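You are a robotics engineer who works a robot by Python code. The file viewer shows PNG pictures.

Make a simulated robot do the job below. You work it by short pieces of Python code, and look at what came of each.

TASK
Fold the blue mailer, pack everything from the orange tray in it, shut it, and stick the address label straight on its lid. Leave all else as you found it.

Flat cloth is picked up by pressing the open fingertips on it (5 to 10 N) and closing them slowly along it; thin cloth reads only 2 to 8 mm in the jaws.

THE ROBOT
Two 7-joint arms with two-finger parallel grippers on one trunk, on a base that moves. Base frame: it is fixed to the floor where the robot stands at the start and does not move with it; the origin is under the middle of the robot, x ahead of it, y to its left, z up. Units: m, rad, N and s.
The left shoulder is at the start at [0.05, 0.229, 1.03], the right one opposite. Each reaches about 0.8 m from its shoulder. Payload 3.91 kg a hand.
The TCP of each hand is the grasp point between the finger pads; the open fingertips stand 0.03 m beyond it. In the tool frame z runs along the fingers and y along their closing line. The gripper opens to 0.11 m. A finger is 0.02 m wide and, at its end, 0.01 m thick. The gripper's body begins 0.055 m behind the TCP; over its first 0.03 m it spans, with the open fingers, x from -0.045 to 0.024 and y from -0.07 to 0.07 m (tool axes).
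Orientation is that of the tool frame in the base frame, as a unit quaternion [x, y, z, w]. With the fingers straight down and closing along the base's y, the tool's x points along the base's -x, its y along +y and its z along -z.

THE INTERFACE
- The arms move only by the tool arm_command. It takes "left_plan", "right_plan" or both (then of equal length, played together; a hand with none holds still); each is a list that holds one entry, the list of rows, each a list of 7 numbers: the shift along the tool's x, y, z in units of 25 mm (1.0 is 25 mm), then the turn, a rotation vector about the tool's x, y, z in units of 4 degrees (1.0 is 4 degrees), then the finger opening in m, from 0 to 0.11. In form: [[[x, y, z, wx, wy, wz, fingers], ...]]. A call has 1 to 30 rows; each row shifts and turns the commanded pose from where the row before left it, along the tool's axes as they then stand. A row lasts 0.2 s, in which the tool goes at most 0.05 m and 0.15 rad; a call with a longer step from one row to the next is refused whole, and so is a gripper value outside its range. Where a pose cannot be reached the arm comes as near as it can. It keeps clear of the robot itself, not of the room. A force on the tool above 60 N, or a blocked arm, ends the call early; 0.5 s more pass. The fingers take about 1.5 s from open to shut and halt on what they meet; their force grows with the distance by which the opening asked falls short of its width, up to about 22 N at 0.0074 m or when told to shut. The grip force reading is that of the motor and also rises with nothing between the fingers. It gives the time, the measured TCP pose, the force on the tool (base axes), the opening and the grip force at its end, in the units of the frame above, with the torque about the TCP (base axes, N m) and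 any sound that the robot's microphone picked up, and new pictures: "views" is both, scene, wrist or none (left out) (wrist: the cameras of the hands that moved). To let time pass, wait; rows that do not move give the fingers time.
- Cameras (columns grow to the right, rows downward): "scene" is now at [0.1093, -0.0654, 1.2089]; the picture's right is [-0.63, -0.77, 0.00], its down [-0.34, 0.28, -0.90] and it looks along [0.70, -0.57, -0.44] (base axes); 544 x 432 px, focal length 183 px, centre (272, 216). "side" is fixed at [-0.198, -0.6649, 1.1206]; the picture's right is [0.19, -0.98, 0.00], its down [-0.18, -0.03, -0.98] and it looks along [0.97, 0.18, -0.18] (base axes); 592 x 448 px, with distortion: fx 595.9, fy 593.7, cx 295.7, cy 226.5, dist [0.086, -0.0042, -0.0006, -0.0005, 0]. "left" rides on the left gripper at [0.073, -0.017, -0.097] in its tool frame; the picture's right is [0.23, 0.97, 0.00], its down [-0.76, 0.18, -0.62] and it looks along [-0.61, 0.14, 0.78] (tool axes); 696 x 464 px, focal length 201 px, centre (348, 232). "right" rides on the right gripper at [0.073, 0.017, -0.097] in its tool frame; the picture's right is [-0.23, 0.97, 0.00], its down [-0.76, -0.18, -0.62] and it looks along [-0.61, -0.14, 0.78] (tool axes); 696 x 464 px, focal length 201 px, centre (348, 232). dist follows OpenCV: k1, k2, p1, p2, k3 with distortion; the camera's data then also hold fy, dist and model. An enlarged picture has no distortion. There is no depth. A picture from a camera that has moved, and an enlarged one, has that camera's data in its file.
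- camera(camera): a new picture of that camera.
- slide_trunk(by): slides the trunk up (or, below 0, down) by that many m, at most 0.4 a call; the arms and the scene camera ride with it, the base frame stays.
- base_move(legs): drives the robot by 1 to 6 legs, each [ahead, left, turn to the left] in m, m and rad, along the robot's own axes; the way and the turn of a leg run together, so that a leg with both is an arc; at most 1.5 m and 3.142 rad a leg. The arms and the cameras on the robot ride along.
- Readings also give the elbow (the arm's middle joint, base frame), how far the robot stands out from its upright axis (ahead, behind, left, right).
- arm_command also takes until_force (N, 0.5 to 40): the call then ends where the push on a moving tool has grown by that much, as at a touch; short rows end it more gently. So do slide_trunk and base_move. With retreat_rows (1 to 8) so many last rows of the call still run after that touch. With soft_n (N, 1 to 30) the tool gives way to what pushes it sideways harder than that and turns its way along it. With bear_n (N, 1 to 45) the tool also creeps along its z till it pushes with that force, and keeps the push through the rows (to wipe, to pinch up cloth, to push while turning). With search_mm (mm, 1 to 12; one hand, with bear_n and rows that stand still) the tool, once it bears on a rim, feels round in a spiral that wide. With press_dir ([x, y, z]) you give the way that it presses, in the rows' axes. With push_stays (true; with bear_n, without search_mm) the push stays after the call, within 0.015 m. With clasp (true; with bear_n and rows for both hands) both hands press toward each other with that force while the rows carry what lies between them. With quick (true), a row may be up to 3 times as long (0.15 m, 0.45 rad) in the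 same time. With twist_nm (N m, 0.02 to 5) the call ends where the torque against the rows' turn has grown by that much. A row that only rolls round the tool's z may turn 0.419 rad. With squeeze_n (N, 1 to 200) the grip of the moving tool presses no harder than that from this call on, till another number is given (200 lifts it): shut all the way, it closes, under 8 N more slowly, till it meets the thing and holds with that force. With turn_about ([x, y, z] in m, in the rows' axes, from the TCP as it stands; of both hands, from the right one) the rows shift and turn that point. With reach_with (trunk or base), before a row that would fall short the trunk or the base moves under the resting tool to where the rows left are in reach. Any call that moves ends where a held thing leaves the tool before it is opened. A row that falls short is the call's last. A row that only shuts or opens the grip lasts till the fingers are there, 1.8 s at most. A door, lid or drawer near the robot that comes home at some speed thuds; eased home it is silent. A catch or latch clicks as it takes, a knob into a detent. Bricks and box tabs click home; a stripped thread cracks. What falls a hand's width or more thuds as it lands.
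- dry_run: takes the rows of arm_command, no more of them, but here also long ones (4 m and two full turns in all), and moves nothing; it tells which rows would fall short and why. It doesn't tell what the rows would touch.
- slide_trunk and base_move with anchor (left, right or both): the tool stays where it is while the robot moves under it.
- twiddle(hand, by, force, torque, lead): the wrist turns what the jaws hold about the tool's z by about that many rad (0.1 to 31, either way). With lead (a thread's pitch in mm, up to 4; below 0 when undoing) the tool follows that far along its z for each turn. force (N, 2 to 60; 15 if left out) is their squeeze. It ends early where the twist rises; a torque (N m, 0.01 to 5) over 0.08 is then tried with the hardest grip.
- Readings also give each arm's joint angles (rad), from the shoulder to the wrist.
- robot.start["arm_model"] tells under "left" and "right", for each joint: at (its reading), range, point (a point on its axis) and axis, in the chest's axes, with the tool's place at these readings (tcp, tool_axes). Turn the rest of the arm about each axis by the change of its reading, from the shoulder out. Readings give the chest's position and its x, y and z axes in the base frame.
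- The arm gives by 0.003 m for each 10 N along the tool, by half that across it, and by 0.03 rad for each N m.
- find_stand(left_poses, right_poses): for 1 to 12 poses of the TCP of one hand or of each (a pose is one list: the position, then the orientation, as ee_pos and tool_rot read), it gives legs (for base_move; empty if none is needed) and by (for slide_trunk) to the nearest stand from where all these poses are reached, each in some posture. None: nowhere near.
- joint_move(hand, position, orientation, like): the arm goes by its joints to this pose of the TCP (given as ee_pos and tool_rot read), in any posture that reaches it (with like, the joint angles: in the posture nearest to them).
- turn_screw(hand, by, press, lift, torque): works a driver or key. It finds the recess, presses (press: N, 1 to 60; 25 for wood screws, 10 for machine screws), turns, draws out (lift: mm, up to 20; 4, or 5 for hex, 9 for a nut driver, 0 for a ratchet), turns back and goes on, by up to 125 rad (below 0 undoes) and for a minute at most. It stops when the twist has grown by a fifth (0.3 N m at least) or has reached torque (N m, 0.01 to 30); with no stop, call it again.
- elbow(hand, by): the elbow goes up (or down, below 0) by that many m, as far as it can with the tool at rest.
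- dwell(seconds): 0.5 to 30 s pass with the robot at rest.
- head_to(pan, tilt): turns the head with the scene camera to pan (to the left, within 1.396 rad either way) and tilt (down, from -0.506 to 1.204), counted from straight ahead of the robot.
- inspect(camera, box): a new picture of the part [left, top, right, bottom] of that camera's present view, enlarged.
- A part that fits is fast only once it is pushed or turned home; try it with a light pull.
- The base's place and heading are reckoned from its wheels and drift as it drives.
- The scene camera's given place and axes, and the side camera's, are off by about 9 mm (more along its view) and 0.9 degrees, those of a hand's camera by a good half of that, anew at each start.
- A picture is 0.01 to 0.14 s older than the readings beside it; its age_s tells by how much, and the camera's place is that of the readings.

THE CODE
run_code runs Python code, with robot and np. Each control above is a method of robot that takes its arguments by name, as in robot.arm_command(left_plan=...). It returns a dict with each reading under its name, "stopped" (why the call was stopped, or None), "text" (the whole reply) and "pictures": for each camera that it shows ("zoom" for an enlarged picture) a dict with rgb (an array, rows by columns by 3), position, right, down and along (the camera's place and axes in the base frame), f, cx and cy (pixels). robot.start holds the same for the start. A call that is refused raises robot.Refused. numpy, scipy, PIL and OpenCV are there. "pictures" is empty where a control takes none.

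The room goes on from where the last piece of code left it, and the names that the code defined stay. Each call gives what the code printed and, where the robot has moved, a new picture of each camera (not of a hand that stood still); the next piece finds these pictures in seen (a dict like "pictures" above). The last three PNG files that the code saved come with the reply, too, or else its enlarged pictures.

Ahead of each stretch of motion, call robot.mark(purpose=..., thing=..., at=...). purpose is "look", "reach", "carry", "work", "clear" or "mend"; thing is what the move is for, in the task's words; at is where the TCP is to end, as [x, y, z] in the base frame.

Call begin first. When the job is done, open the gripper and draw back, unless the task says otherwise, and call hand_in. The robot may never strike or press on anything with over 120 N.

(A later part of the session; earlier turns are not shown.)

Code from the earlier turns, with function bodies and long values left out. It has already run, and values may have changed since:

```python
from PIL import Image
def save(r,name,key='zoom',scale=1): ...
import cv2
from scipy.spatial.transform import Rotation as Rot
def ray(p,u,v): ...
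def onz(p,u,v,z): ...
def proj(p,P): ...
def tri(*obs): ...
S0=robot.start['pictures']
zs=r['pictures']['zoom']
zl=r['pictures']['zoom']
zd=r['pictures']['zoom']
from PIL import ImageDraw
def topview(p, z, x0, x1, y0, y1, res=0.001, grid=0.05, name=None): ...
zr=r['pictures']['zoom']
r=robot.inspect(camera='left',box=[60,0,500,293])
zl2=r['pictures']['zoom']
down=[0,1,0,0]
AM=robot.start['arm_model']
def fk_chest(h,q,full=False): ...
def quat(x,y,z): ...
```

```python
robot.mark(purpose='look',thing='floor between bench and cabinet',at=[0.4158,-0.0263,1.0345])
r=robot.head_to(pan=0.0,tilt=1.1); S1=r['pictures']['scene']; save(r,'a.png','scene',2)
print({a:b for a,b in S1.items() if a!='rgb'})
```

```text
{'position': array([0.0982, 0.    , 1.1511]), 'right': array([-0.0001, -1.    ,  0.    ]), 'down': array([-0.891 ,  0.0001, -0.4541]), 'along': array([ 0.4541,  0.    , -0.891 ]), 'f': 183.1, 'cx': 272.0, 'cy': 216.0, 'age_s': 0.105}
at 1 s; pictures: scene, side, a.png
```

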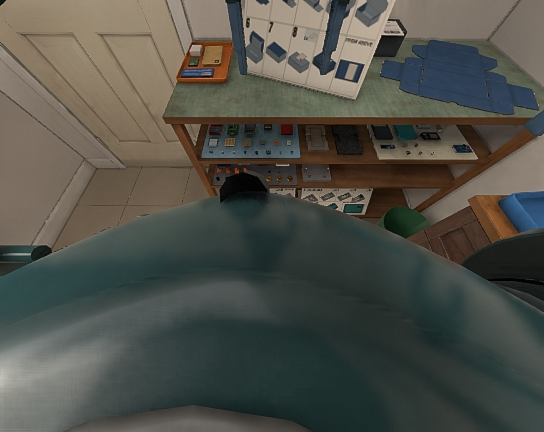

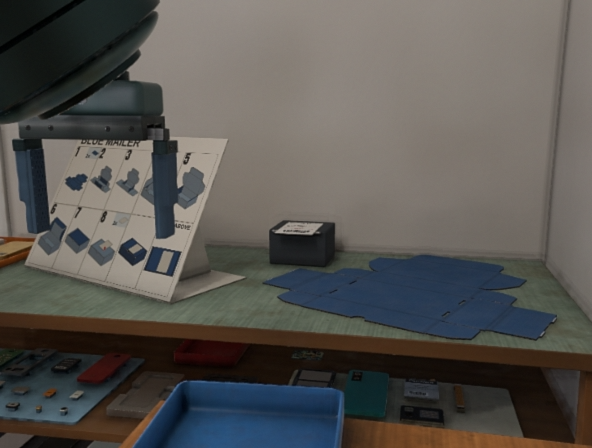

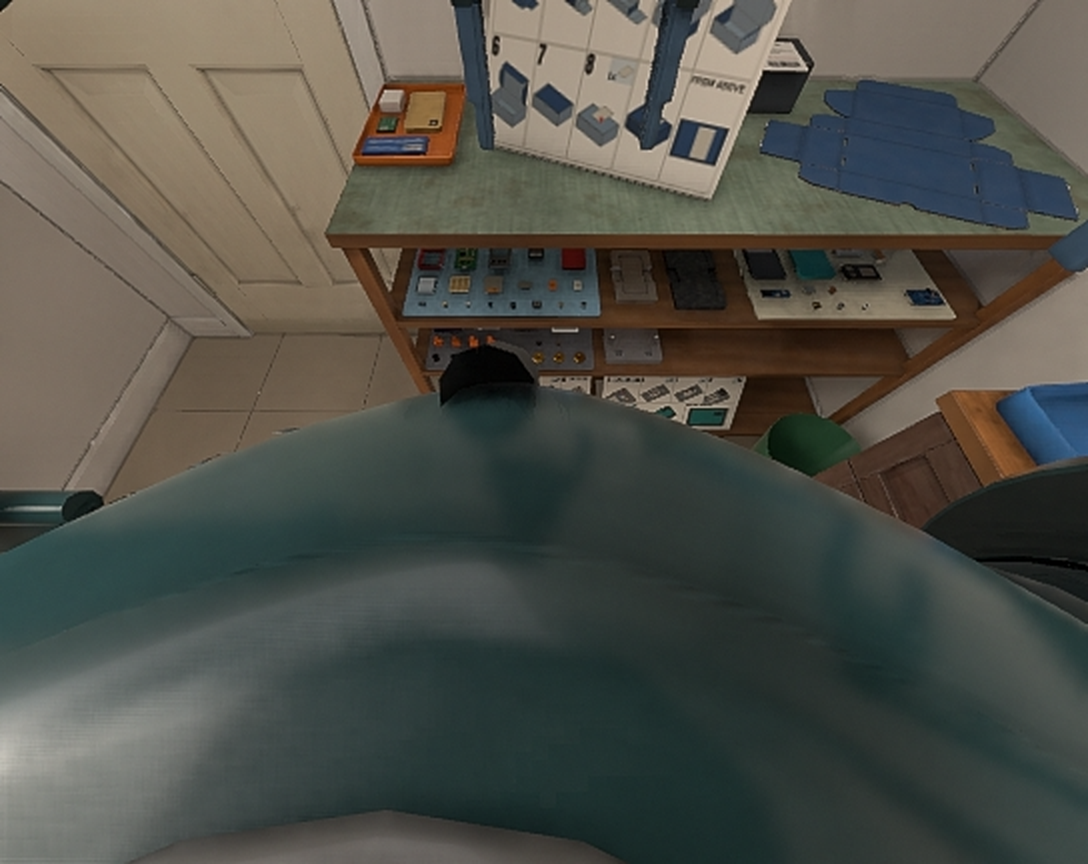

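```python
r=robot.inspect(camera='scene',box=[165,30,245,94]); zt1=r['pictures']['zoom']; save(r,'a.png',scale=2)
r=robot.inspect(camera='scene',box=[370,10,544,148]); zb1=r['pictures']['zoom']
topview(zb1,0.802,0.55,1.2,-1.0,-0.25,0.0007,0.05,'b.png')
topview(S1,0.80,0.2,1.2,-1.1,0.5,0.0014,0.1,'c.png')
```

```text
at 1 s; pictures: a.png, b.png, c.png
```

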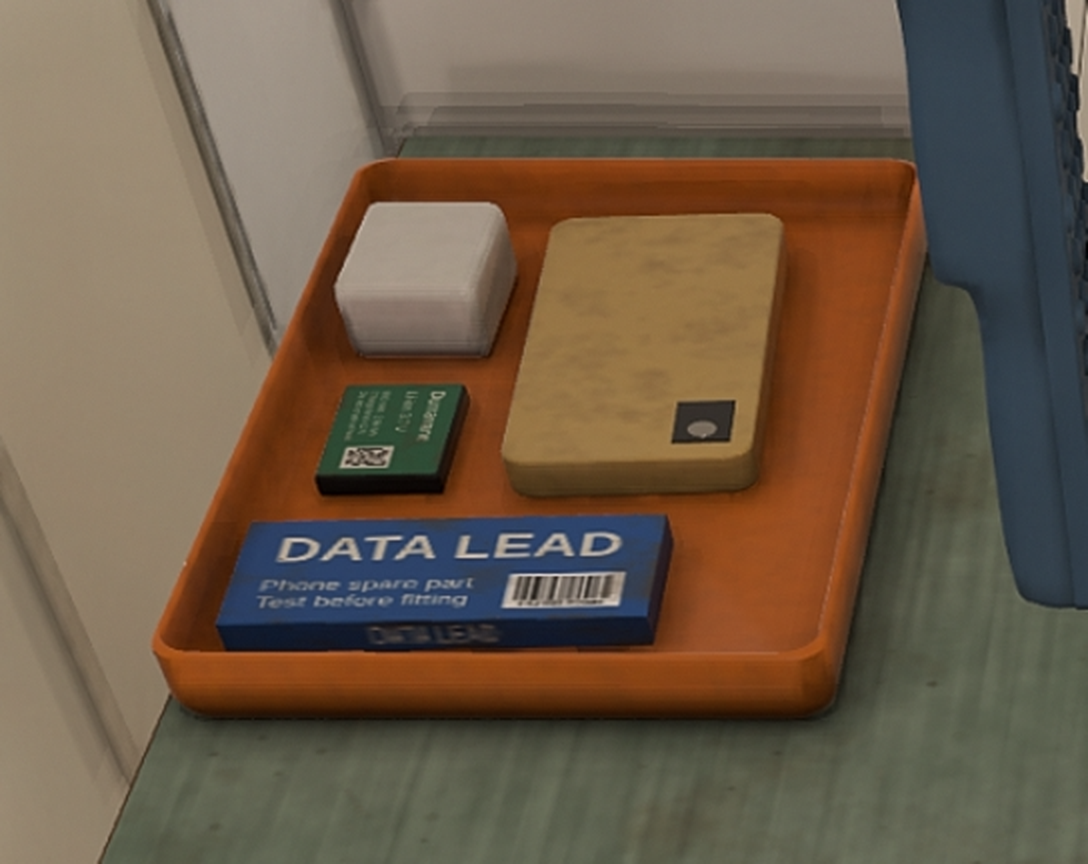

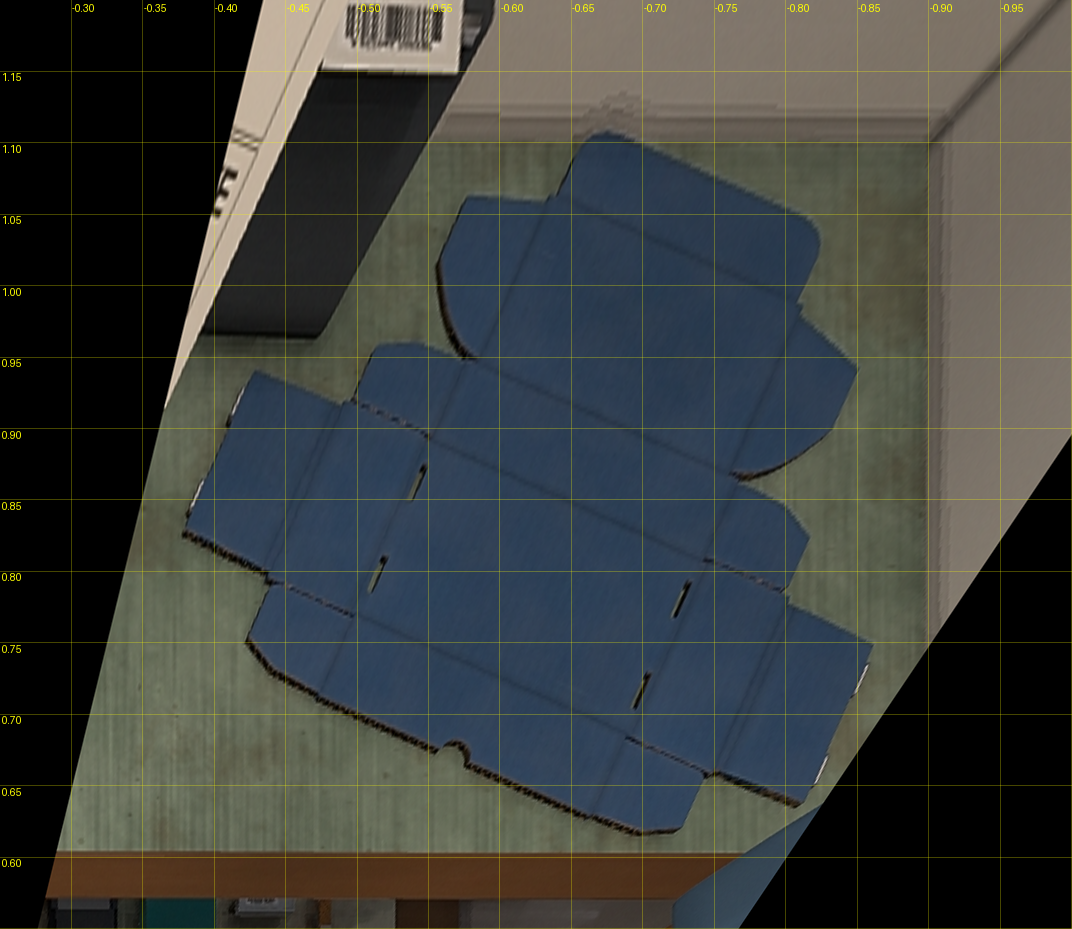

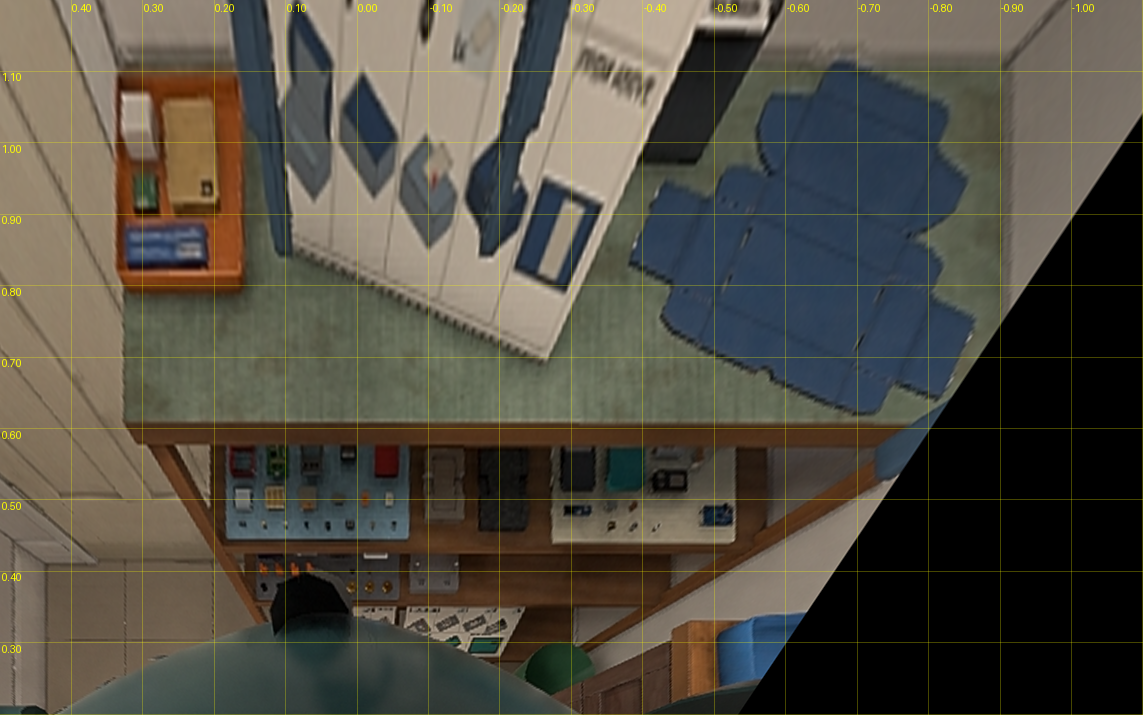

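```python
print('B/C',tri((zr,832/1.5,46/1.5),(zl2,838/1.5,65/1.5)))
for z in (0.06,0.1,0.2,0.3,0.36,0.4):
    print(z,onz(zr,462/1.5,149/1.5,z),onz(zr,578/1.5,126/1.5,z),'|',onz(zr,832/1.5,46/1.5,z),'|',onz(zl2,838/1.5,65/1.5,z),onz(zl2,918/1.5,82/1.5,z))
# card corners
print('card top right',tri((S0['side'],227,139),(S0['scene'],208.3,167.8)))
print('card bottom right',tri((S0['side'],169,302),(S0['scene'],216.5,243.5),(S1,357,99)))
print('card foot back',tri((S0['side'],246,278),(S0['scene'],217,221.5)))
print('card bottom left',tri((S0['side'],24,266),(S0['scene'],84,261.5)))
print('cab corner',tri((S0['right'],317,153),(S0['scene'],326,275),(S1,475,196)))
print('bench front-left',tri((S1,163.5,116),(zl2,938/1.5,566/1.5)))
```

```text
B/C (array([0.2138, 0.1007, 0.4029]), [0.0046, 0.0046])
0.06 [ 0.1998 -0.1095  0.06  ] [0.2112 0.0342 0.06  ] | [0.2073 0.3246 0.06  ] | [0.1598 0.1656 0.06  ] [0.1482 0.2995 0.06  ]
0.1 [ 0.2004 -0.1192  0.1   ] [0.2113 0.0192 0.1   ] | [0.2076 0.2988 0.1   ] | [0.1666 0.1579 0.1   ] [0.1554 0.2867 0.1   ]
0.2 [ 0.2017 -0.1433  0.2   ] [ 0.2116 -0.0184  0.2   ] | [0.2082 0.2341 0.2   ] | [0.1837 0.1384 0.2   ] [0.1735 0.2548 0.2   ]
0.3 [ 0.203  -0.1674  0.3   ] [ 0.2118 -0.0559  0.3   ] | [0.2089 0.1694 0.3   ] | [0.2007 0.119  0.3   ] [0.1916 0.2228 0.3   ]
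0.36 [ 0.2038 -0.1819  0.36  ] [ 0.212  -0.0785  0.36  ] | [0.2092 0.1306 0.36  ] | [0.2109 0.1073 0.36  ] [0.2025 0.2037 0.36  ]
0.4 [ 0.2044 -0.1916  0.4   ] [ 0.2121 -0.0935  0.4   ] | [0.2095 0.1048 0.4   ] | [0.2177 0.0995 0.4   ] [0.2098 0.1909 0.4   ]
card top right (array([ 0.845 , -0.3393,  1.0702]), [0.0074, 0.0074])
card bottom right (array([ 0.7046, -0.2747,  0.8035]), [0.0082, 0.0013, 0.0073])
card foot back (array([ 0.888 , -0.3581,  0.8023]), [0.0049, 0.0049])
card bottom left (array([0.8892, 0.1144, 0.8056]), [0.0043, 0.0043])
cab corner (array([ 0.3067, -0.4296,  0.8304]), [0.0128, 0.0102, 0.0055])
bench front-left (array([0.5661, 0.273 , 0.8144]), [0.0275, 0.0275])
at 1 s; pictures: none, as the robot has not moved
```

```python
r=robot.inspect(camera='side',box=[465,280,565,355]); save(r,'a.png',scale=1.8)
r=robot.inspect(camera='side',box=[255,250,355,325]); save(r,'b.png',scale=1.8)
r=robot.inspect(camera='side',box=[255,205,355,280]); save(r,'c.png',scale=1.8)
```

```text
at 1 s; pictures: a.png, b.png, c.png
```

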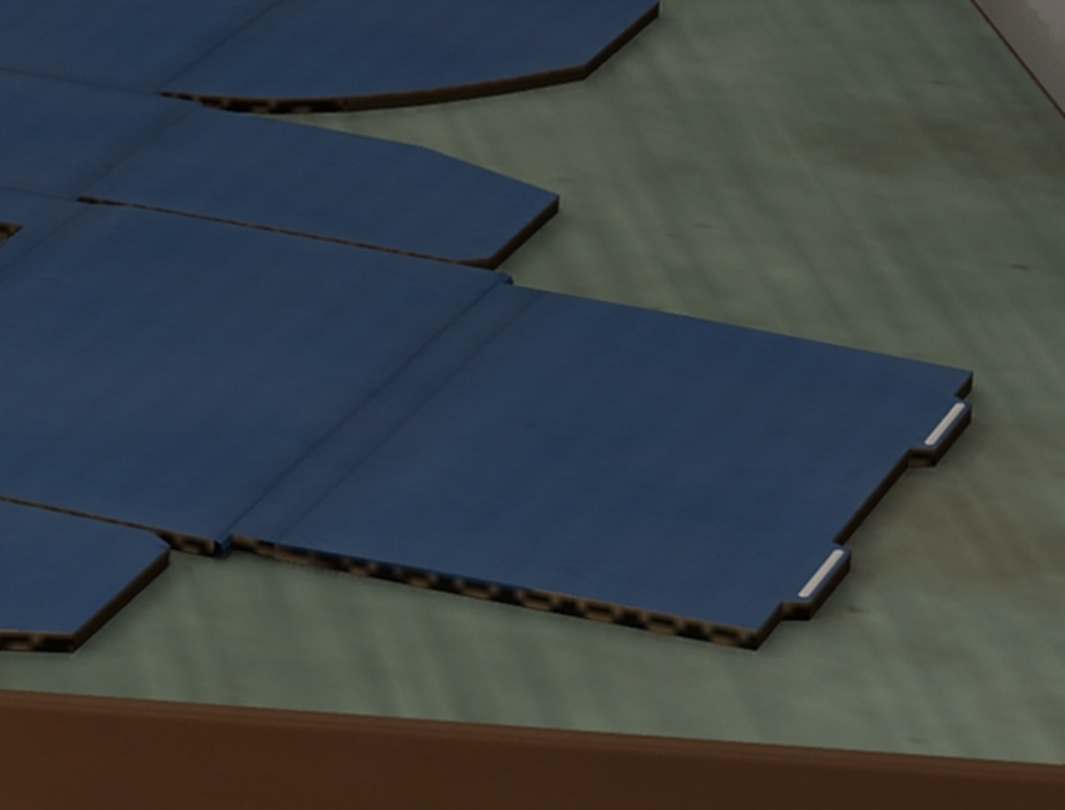

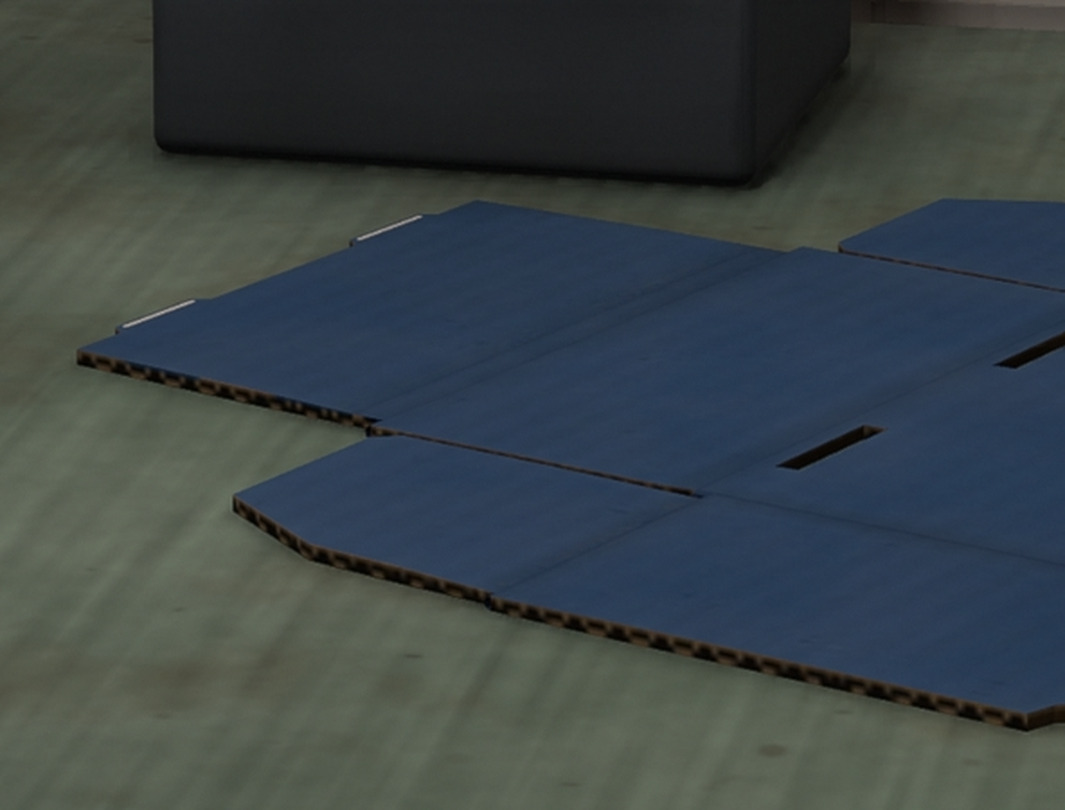

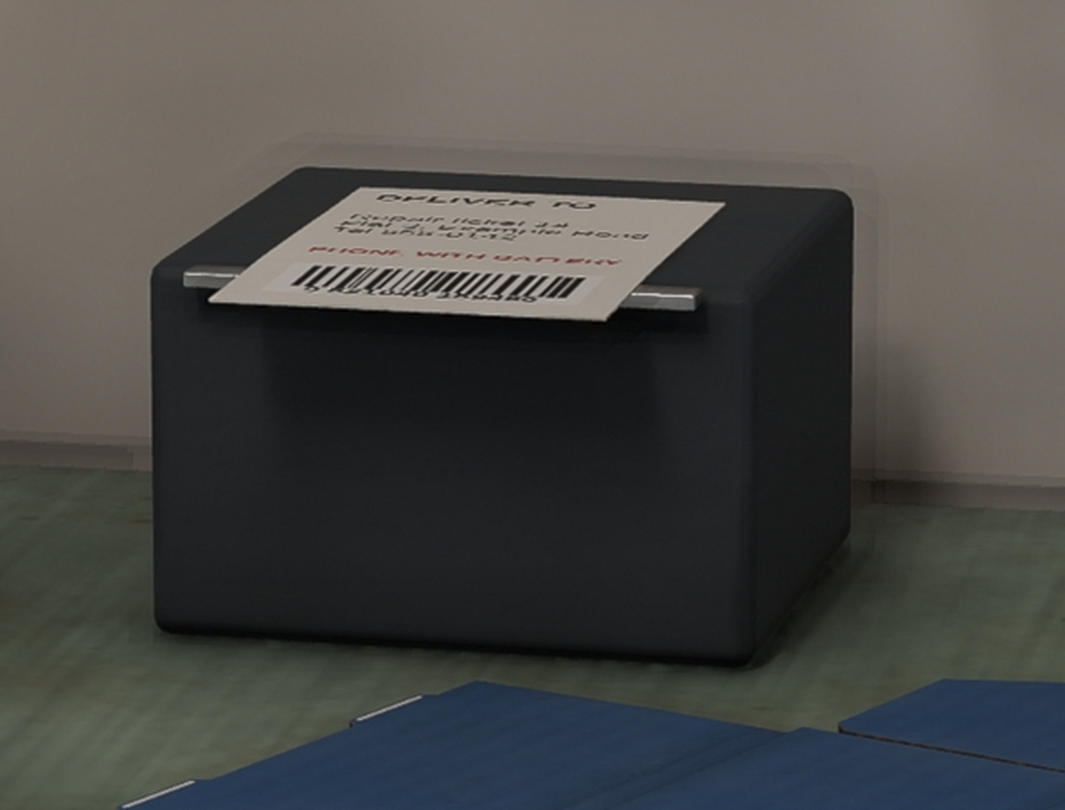

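```python
ST={'r':r0} if 'r0' in globals() else {}
LOG=[]
def upd(r):
    if 'left_ee_pos' in r or 'right_ee_pos' in r:
        for k,v in r.items():
            if k not in('pictures','text'): ST[k]=v
    return r
upd(robot.start)
def brief(r):
    s='t=%s stopped=%s'%(r.get('time_s'),r.get('stopped'))
    for h in('left','right'):
        if h+'_ee_pos' in r:
            R=Rot.from_quat(r[h+'_tool_rot']).as_matrix()
            s+='\n %s p=%s tip=%s z=%s F=%s T=%s w=%s g=%s el=%s'%(h[0],r[h+'_ee_pos'],np.array(r[h+'_ee_pos'])+0.03*R[:,2],R[:,2].round(2),r[h+'_force'],r[h+'_torque'],r[h+'_gripper_width'],r[h+'_grasp_force'],r[h+'_elbow'])
    known=set(robot.start.keys())
    for k,v in r.items():
        if k not in known: s+='\n %s: %s'%(k,v)
    print(s)
robot.mark(purpose='reach',thing='blue mailer',at=[0.55,-0.48,1.11])
r=upd(robot.slide_trunk(by=0.08))
r=upd(robot.base_move(legs=[[0.26,0.0,-0.9]])); print(r['text'])
```

```text
time_s: 5.8
left_ee_pos: [0.4562, -0.4542, 1.1136]
left_tool_rot: [0.442, 0.897, 0.0, 0.001]
left_force: [-0.2, 0.8, -0.3]
left_torque: [-0.01, -0.02, -0.01]
left_gripper_width: 0.1102
left_grasp_force: 0.0
left_joint angles: [1.929, 0.14, -1.396, 1.431, -1.239, 1.831, -1.773]
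left_elbow: [0.6289, -0.222, 1.2239]
right_ee_pos: [0.0921, -0.5713, 1.1134]
right_tool_rot: [0.442, 0.897, -0.001, 0.0]
right_force: [0.3, 0.9, 0.4]
right_torque: [-0.02, 0.01, -0.02]
right_gripper_width: 0.1098
right_grasp_force: 0.0
right_joint angles: [0.382, 2.002, 0.059, 2.08, 2.159, -1.751, 0.492]
right_elbow: [-0.168, -0.4329, 1.2393]
trunk travel left (down, up): [-0.33, 0.173]
robot x, y, heading: [0.2213, -0.1074, -0.919]
stands out: [0.461, 0.295, 0.314, 0.582]
chest position: [0.2242, -0.109, 1.11]
chest axes: [[0.6083, -0.7937, 0.0003], [0.7937, 0.6083, -0.0001], [-0.0001, 0.0003, 1.0]]
head pan, tilt: [0.0, 1.1]
at 6 s; pictures: scene, right, left, side
```

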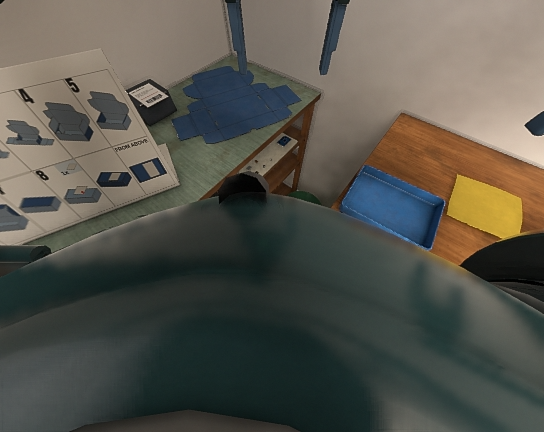

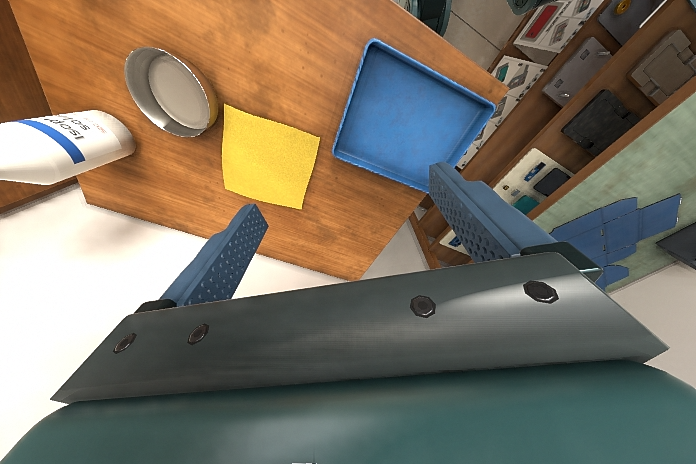

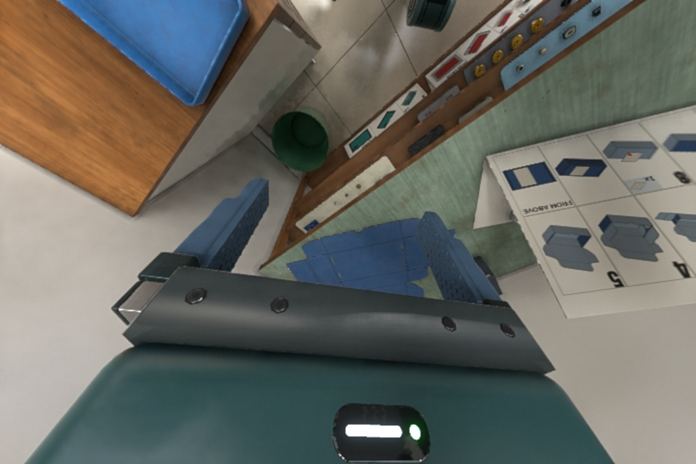

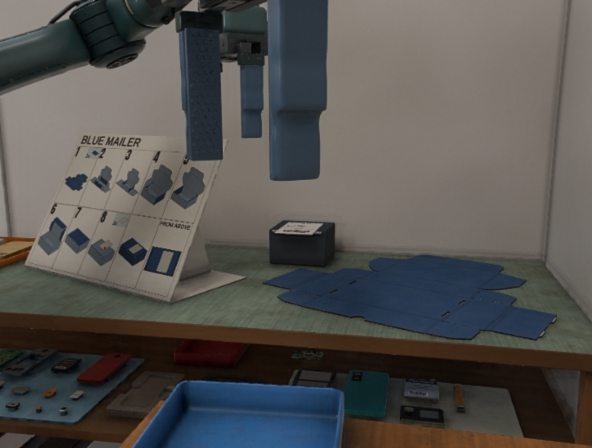

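```python
def snap(cam,box,name=None,scale=2):
    r=robot.inspect(camera=cam,box=[int(b) for b in box]); p=r['pictures']['zoom']
    p['cam']=cam; p['st']=dict(ST)
    if name: save(r,name,scale=scale)
    return p
P2=dict(seen)
z2s=snap('scene',[160,45,310,164],'a.png')
z2l=snap('left',[255,170,465,310],'b.png',1.5)
z2c=snap('scene',[90,120,190,200],'c.png')
```

```text
at 6 s; pictures: a.png, b.png, c.png
```

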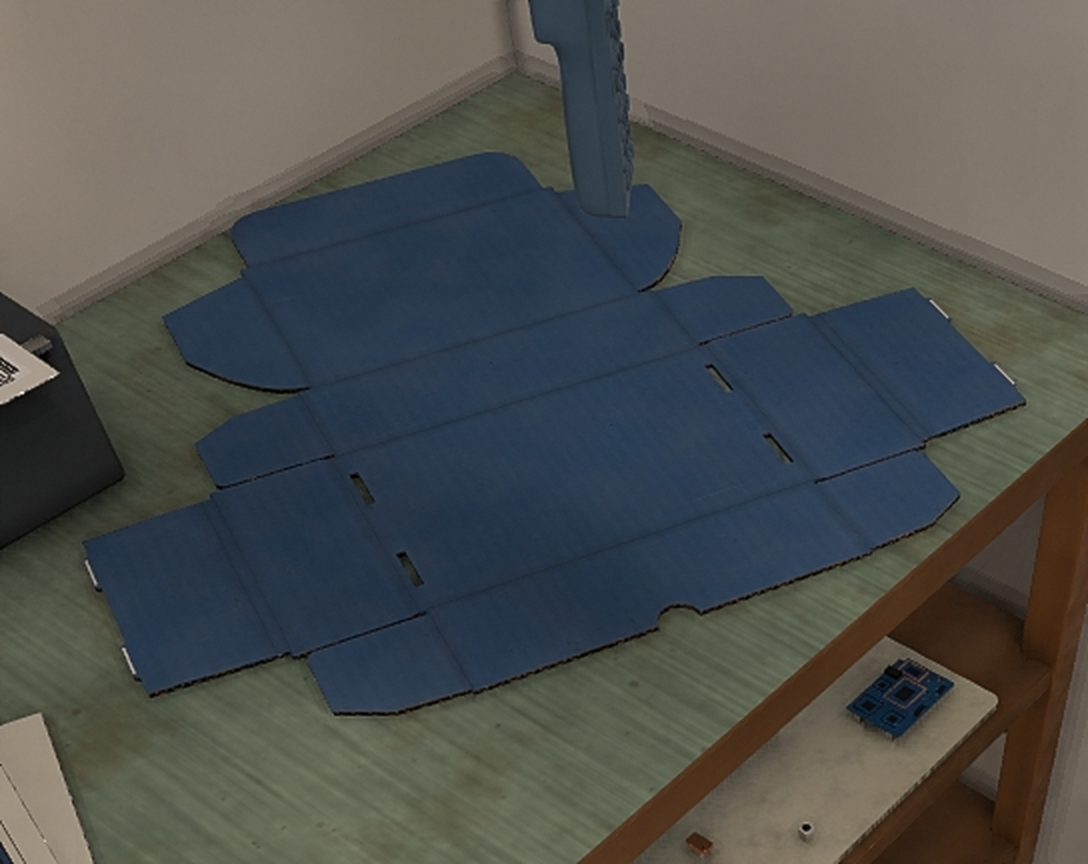

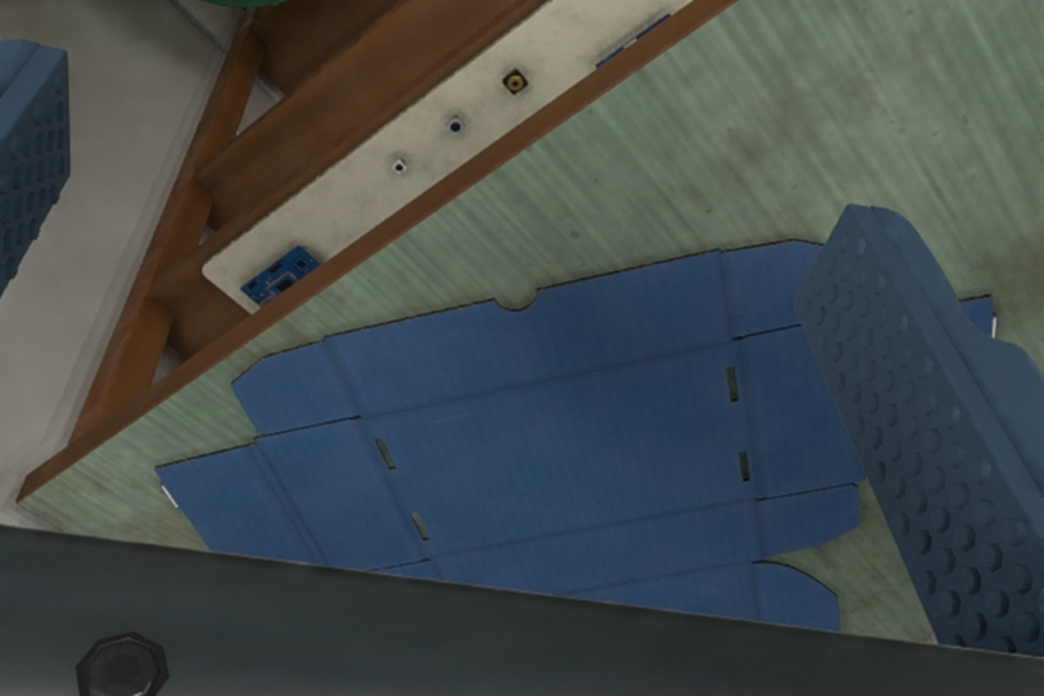

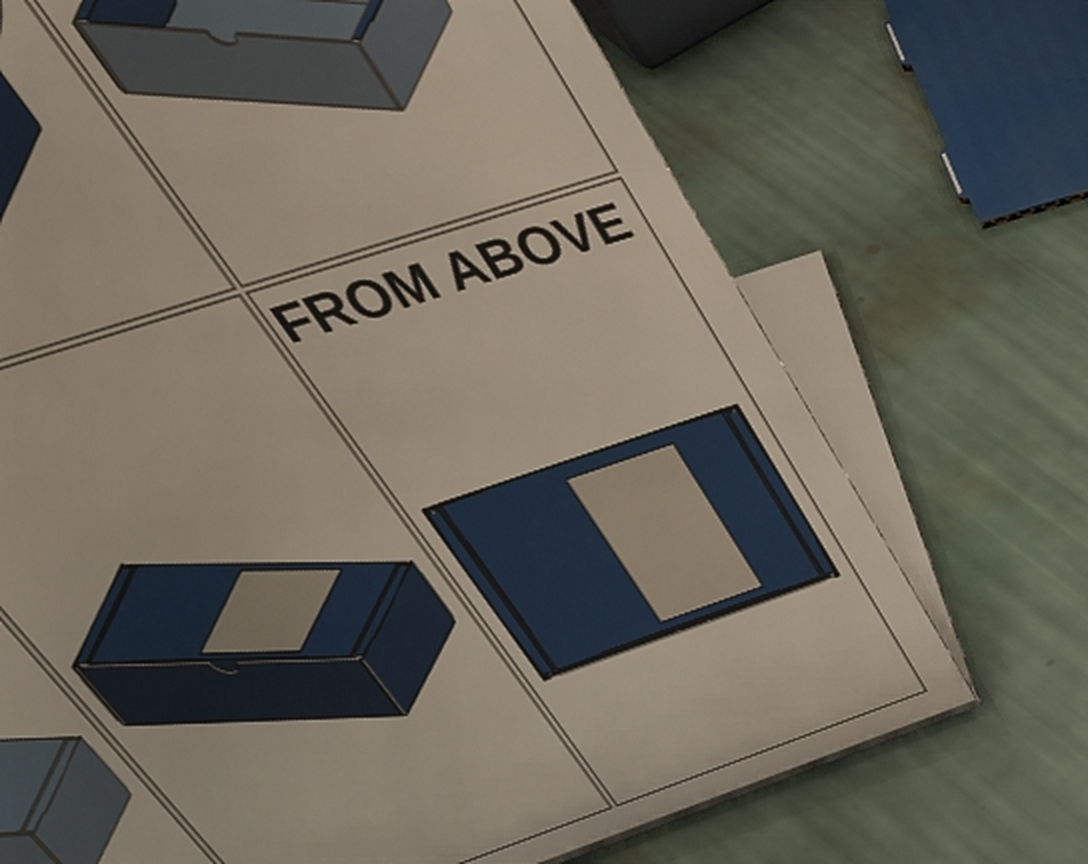

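```python
from scipy.optimize import least_squares
CAMS=['scene','left','right','side']
CAL={c:np.zeros(6) for c in CAMS}
def corr(p,cam=None,cal=None,odo=None):
    cam=cam or p['cam']; c=(cal or CAL)[cam]
    Rc=np.array([p['right'],p['down'],p['along']],float).T
    U,_,Vt=np.linalg.svd(Rc); Rc=U@Vt
    pos=np.array(p['position'])+Rc@c[:3]; Rc=Rc@Rot.from_rotvec(c[3:]).as_matrix()
    if odo is not None:
        Rz=Rot.from_rotvec([0,0,odo[2]]).as_matrix(); c0=np.array([0.3,-0.1,0])
        pos=Rz@(pos-c0)+c0+np.array([odo[0],odo[1],0]); Rc=Rz@Rc
    q=dict(p); q.update(position=pos,right=Rc[:,0],down=Rc[:,1],along=Rc[:,2]); return q
def fromtop(p,px,py,z,x1,y1,res): return proj(p,[x1-py*res,y1-px*res,z])[0]
VIEWS=[]  # (pic,cam,stand,scale,obs)
VIEWS.append((z2s,'scene',1,2,dict(slotLF=(410,569),slotLB=(362,489),slotRF=(778,447),slotRB=(719,378),innerLF=(150,694),innerLB=(84,542),innerRF=(1025,402),innerRB=(913,289),earLF=(334,712),earRF=(959,495),earLB=(196,443),earRB=(762,277),dustL=(163,318),dustR=(649,184),cornLF=(426,613),cornRF=(815,482),cornLB=(335,456),cornRB=(699,344),foot=(42,714),labelR=(59,373))))
VIEWS.append((z2l,'left',1,1.5,dict(slotLF=(732,384),slotLB=(744,466),slotRF=(386,453),slotRB=(420,526),innerRF=(157,467),innerLF=(991,296),earRF=(232,384),cornLF=(734,339),cornRF=(361,416),cornLB=(755,499),cornRB=(431,560),earLB=(859,525),s1=(515,82),s2=(455,126),s3=(399,166))))
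VIEWS[0][4]['s3']=(806,830)
VIEWS.append((zs,'scene',0,2,dict(slotLF=(471,441),slotLB=(447,389),slotRF=(827,400),slotRB=(784,353),innerLF=(211,494),innerLB=(199,398),earLF=(368,524),earLB=(317,350),earRB=(838,297),dustL=(322,277),dustR=(755,239),cornLF=(477,470),cornRF=(858,423),foot=(113,497),labelR=(230,272),labelL=(99,300),s1=(683,832),s2=(752,800),s3=(818,766),cardBR=(110,706))))
VIEWS.append((zl,'left',0,1.5,dict(slotLF=(436,345),slotLB=(440,413),earLF=(595,311),cornLF=(445,312))))
VIEWS.append((zd,'side',0,2,dict(slotLF=(312,494),slotLB=(386,459),slotRF=(732,577),slotRB=(792,533),innerLF=(47,460),innerLB=(184,408),innerRF=(1061,664),innerRB=(1135,577),earLF=(102,512),earRF=(826,666),earLB=(352,406),earRB=(992,514),dustL=(484,366),dustR=(1027,447),labelR=(234,281),labelL=(92,274))))
VIEWS.append((zb1,'scene',0,1,{k:fromtop(zb1,*v,0.802,1.2,-0.25,0.0007) for k,v in dict(slotLF=(378,574),slotLB=(418,483),slotRF=(642,690),slotRB=(682,599),innerLF=(184,533),innerLB=(255,371),innerRF=(798,803),innerRB=(873,645),dustL=(467,196),dustR=(858,369)).items()}))
VIEWS.append((z2c,'scene',1,2,dict(foot=(821,251),cardBR=(978,700))))
VIEWS.append((S0['side'],'side',0,1,dict(cardTR=(227,139),foot=(246,278),cardBR=(169,301))))
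VIEWS.append((P2['left'],'left',1,1,dict(cardTR=(567,318),foot=(474,228),cardBR=(486,157))))
VIEWS.append((P2['scene'],'scene',1,1,dict(cardTR=(101,49))))
VIEWS.append((S0['scene'],'scene',0,1,dict(cardTR=(208.3,167.8))))
FREE=dict(foot=[.888,-.358,.8],labelR=[.96,-.47,.87],labelL=[.96,-.39,.87],s1=[.66,-.62,.62],s2=[.66,-.66,.62],s3=[.66,-.7,.62],cardBR=[.7,-.275,.8],cardTR=[.845,-.34,1.07])
DIM0=dict(slot=[.103,.035],inner=[.235,.063],ear=[.168,.11],corn=[.108,.068],dust=[.157,.25])
def blankpt(name,D):
    k=''.join(c for c in name if c.islower()); s=name[len(k):]
    u,v=D[k]; return np.array([u*(-1 if s[0]=='L' else 1), v*(-1 if s[-1]=='F' else 1)])
def b2w(pose,uv,z):
    c,s=np.cos(pose[2]),np.sin(pose[2]); return np.array([pose[0]+uv[1]*c+uv[0]*s,pose[1]+uv[1]*s-uv[0]*c,z])
def unpack(x):
    cal={c:x[6*i:6*i+6] for i,c in enumerate(CAMS)}; i=24
    odo={0:x[i:i+3],1:np.zeros(3)}; i+=3
    pose=x[i:i+3]; z=x[i+3]; i+=4
    D={}
    for k in DIM0: D[k]=x[i:i+2]; i+=2
    F={}
    for k in FREE: F[k]=x[i:i+3]; i+=3
    return cal,odo,pose,z,D,F
def resid(x,show=False):
    cal,odo,pose,z,D,F=unpack(x); out=[]
    for p,cam,st,sc,ob in VIEWS:
        q=corr(p,cam,cal,odo[st]); e=[]
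        for k,uv in ob.items():
            P=F[k] if k in F else b2w(pose,blankpt(k,D),z)
            e.append((proj(q,P)[0]-np.array(uv)/sc)/0.8)
        if show: print(cam,st,np.abs(e).max().round(1),np.std(e).round(2))
        out+=list(np.ravel(e))
    for c in CAMS:
        s=1 if c in('scene','side') else 0.55
        out+=list(cal[c][:3]/(np.array([.005,.005,.008])*s))+list(cal[c][3:]/(0.010*s))
    out+=list(odo[0]/[.006,.006,.015])
    return np.array(out)
x0=np.r_[np.zeros(27),.79,-.63,-.4,.803,np.ravel(list(DIM0.values())),np.ravel(list(FREE.values()))]
sol=least_squares(resid,x0,loss='soft_l1',x_scale=0.01); resid(sol.x,True)
cal,odo,pose,zb,DIM,FP=unpack(sol.x)
sd=np.sqrt(np.diag(np.linalg.inv(sol.jac.T@sol.jac)))
print(cal,odo,pose,zb,DIM,FP,sep='\n'); print('sd pose,z',sd[27:31],sd[31:35])
```

```text
scene 1 1.0 0.36
left 1 1.6 0.57
scene 0 1.3 0.46
left 0 0.8 0.52
side 0 1.7 0.48
scene 0 3.5 0.95
scene 1 0.7 0.38
side 0 1.1 0.59
left 1 1.1 0.76
scene 1 0.1 0.04
scene 0 0.4 0.22
{'scene': array([ 0.0043,  0.0023, -0.0094, -0.0023, -0.0027, -0.0049]), 'left': array([ 0.0005,  0.0004,  0.0005, -0.0041,  0.0063,  0.0117]), 'right': array([ 0., -0., -0., -0.,  0.,  0.]), 'side': array([-0.0061,  0.007 ,  0.0056, -0.0044, -0.0132,  0.0003])}
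{0: array([ 0.0003, -0.0022, -0.0149]), 1: array([0., 0., 0.])}
[ 0.7874 -0.6389 -0.4237]
0.8027067564935841
{'slot': array([0.1023, 0.0352]), 'inner': array([0.2396, 0.0609]), 'ear': array([0.1677, 0.1125]), 'corn': array([0.1063, 0.0688]), 'dust': array([0.1516, 0.2349])}
{'foot': array([ 0.8596, -0.3562,  0.8025]), 'labelR': array([ 0.9388, -0.4715,  0.8734]), 'labelL': array([ 0.9394, -0.3947,  0.8747]), 's1': array([ 0.6524, -0.5605,  0.6149]), 's2': array([ 0.6541, -0.6128,  0.6094]), 's3': array([ 0.6525, -0.6625,  0.61  ]), 'cardBR': array([ 0.6836, -0.2744,  0.8059]), 'cardTR': array([ 0.8207, -0.3381,  1.066 ])}
sd pose,z [0.0055 0.003  0.0023 0.0043] [0.0008 0.0004 0.0018 0.0007]
at 6 s; pictures: none, as the robot has not moved
```

```python
CAL.update({k:v.copy() for k,v in cal.items()})
BP=pose.copy(); ZB=zb
def boxview(p,pose,z,u0,u1,v0,v1,res=0.0005,grid=0.02,name=None):
    # express camera in the box frame: x=v, y=-u
    Rz=Rot.from_rotvec([0,0,-pose[2]]).as_matrix()
    q=dict(p); q['position']=Rz@(np.array(p['position'])-[pose[0],pose[1],0])
    for k in('right','down','along'): q[k]=Rz@np.array(p[k])
    return topview(q,z,v0,v1,-u1,-u0,res,grid,name)
boxview(corr(z2s),BP,ZB,-0.26,0.26,-0.15,0.34,0.00045,0.02,'a.png')
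q=corr(z2s); ql=corr(z2l)
print('edge',onz(q,608/2,863/2,0.8),onz(q,1087/2,420/2,0.8),onz(ql,18/1.5,500/1.5,0.8),onz(ql,738/1.5,0,0.8),onz(corr(P2['left'],'left'),648,0,0.8))
print('back corner',onz(q,517/2,72/2,0.8),onz(q,60/2,323/2,0.8),onz(q,1087/2,318/2,0.8))
print('cab top corner',tri((corr(P2['right'],'right'),507,88),(corr(P2['left'],'left'),279,0)))
print('cab back corner',tri((corr(P2['right'],'right'),359,280),(corr(P2['left'],'left'),134,216),(corr(P2['scene'],'scene'),402,112)))
z=snap('left',[340,0,520,120],'b.png',1.2); zk_l=z
z=snap('right',[390,0,570,120],'c.png',1.2); zk_r=z
```

```text
edge [ 0.5949 -0.4503  0.8   ] [ 0.5997 -0.8424  0.8   ] [ 0.5987 -0.9222  0.8   ] [ 0.6048 -0.417   0.8   ] [ 0.6092 -0.0358  0.8   ]
back corner [ 1.1055 -0.931   0.8   ] [ 1.1109 -0.5605  0.8   ] [ 0.651  -0.9231  0.8   ]
cab top corner (array([ 0.2941, -0.422 ,  0.8318]), [0.0042, 0.0042])
cab back corner (array([ 0.2932, -0.9288,  0.8375]), [0.0035, 0.0017, 0.0039])
at 6 s; pictures: a.png, b.png, c.png
```

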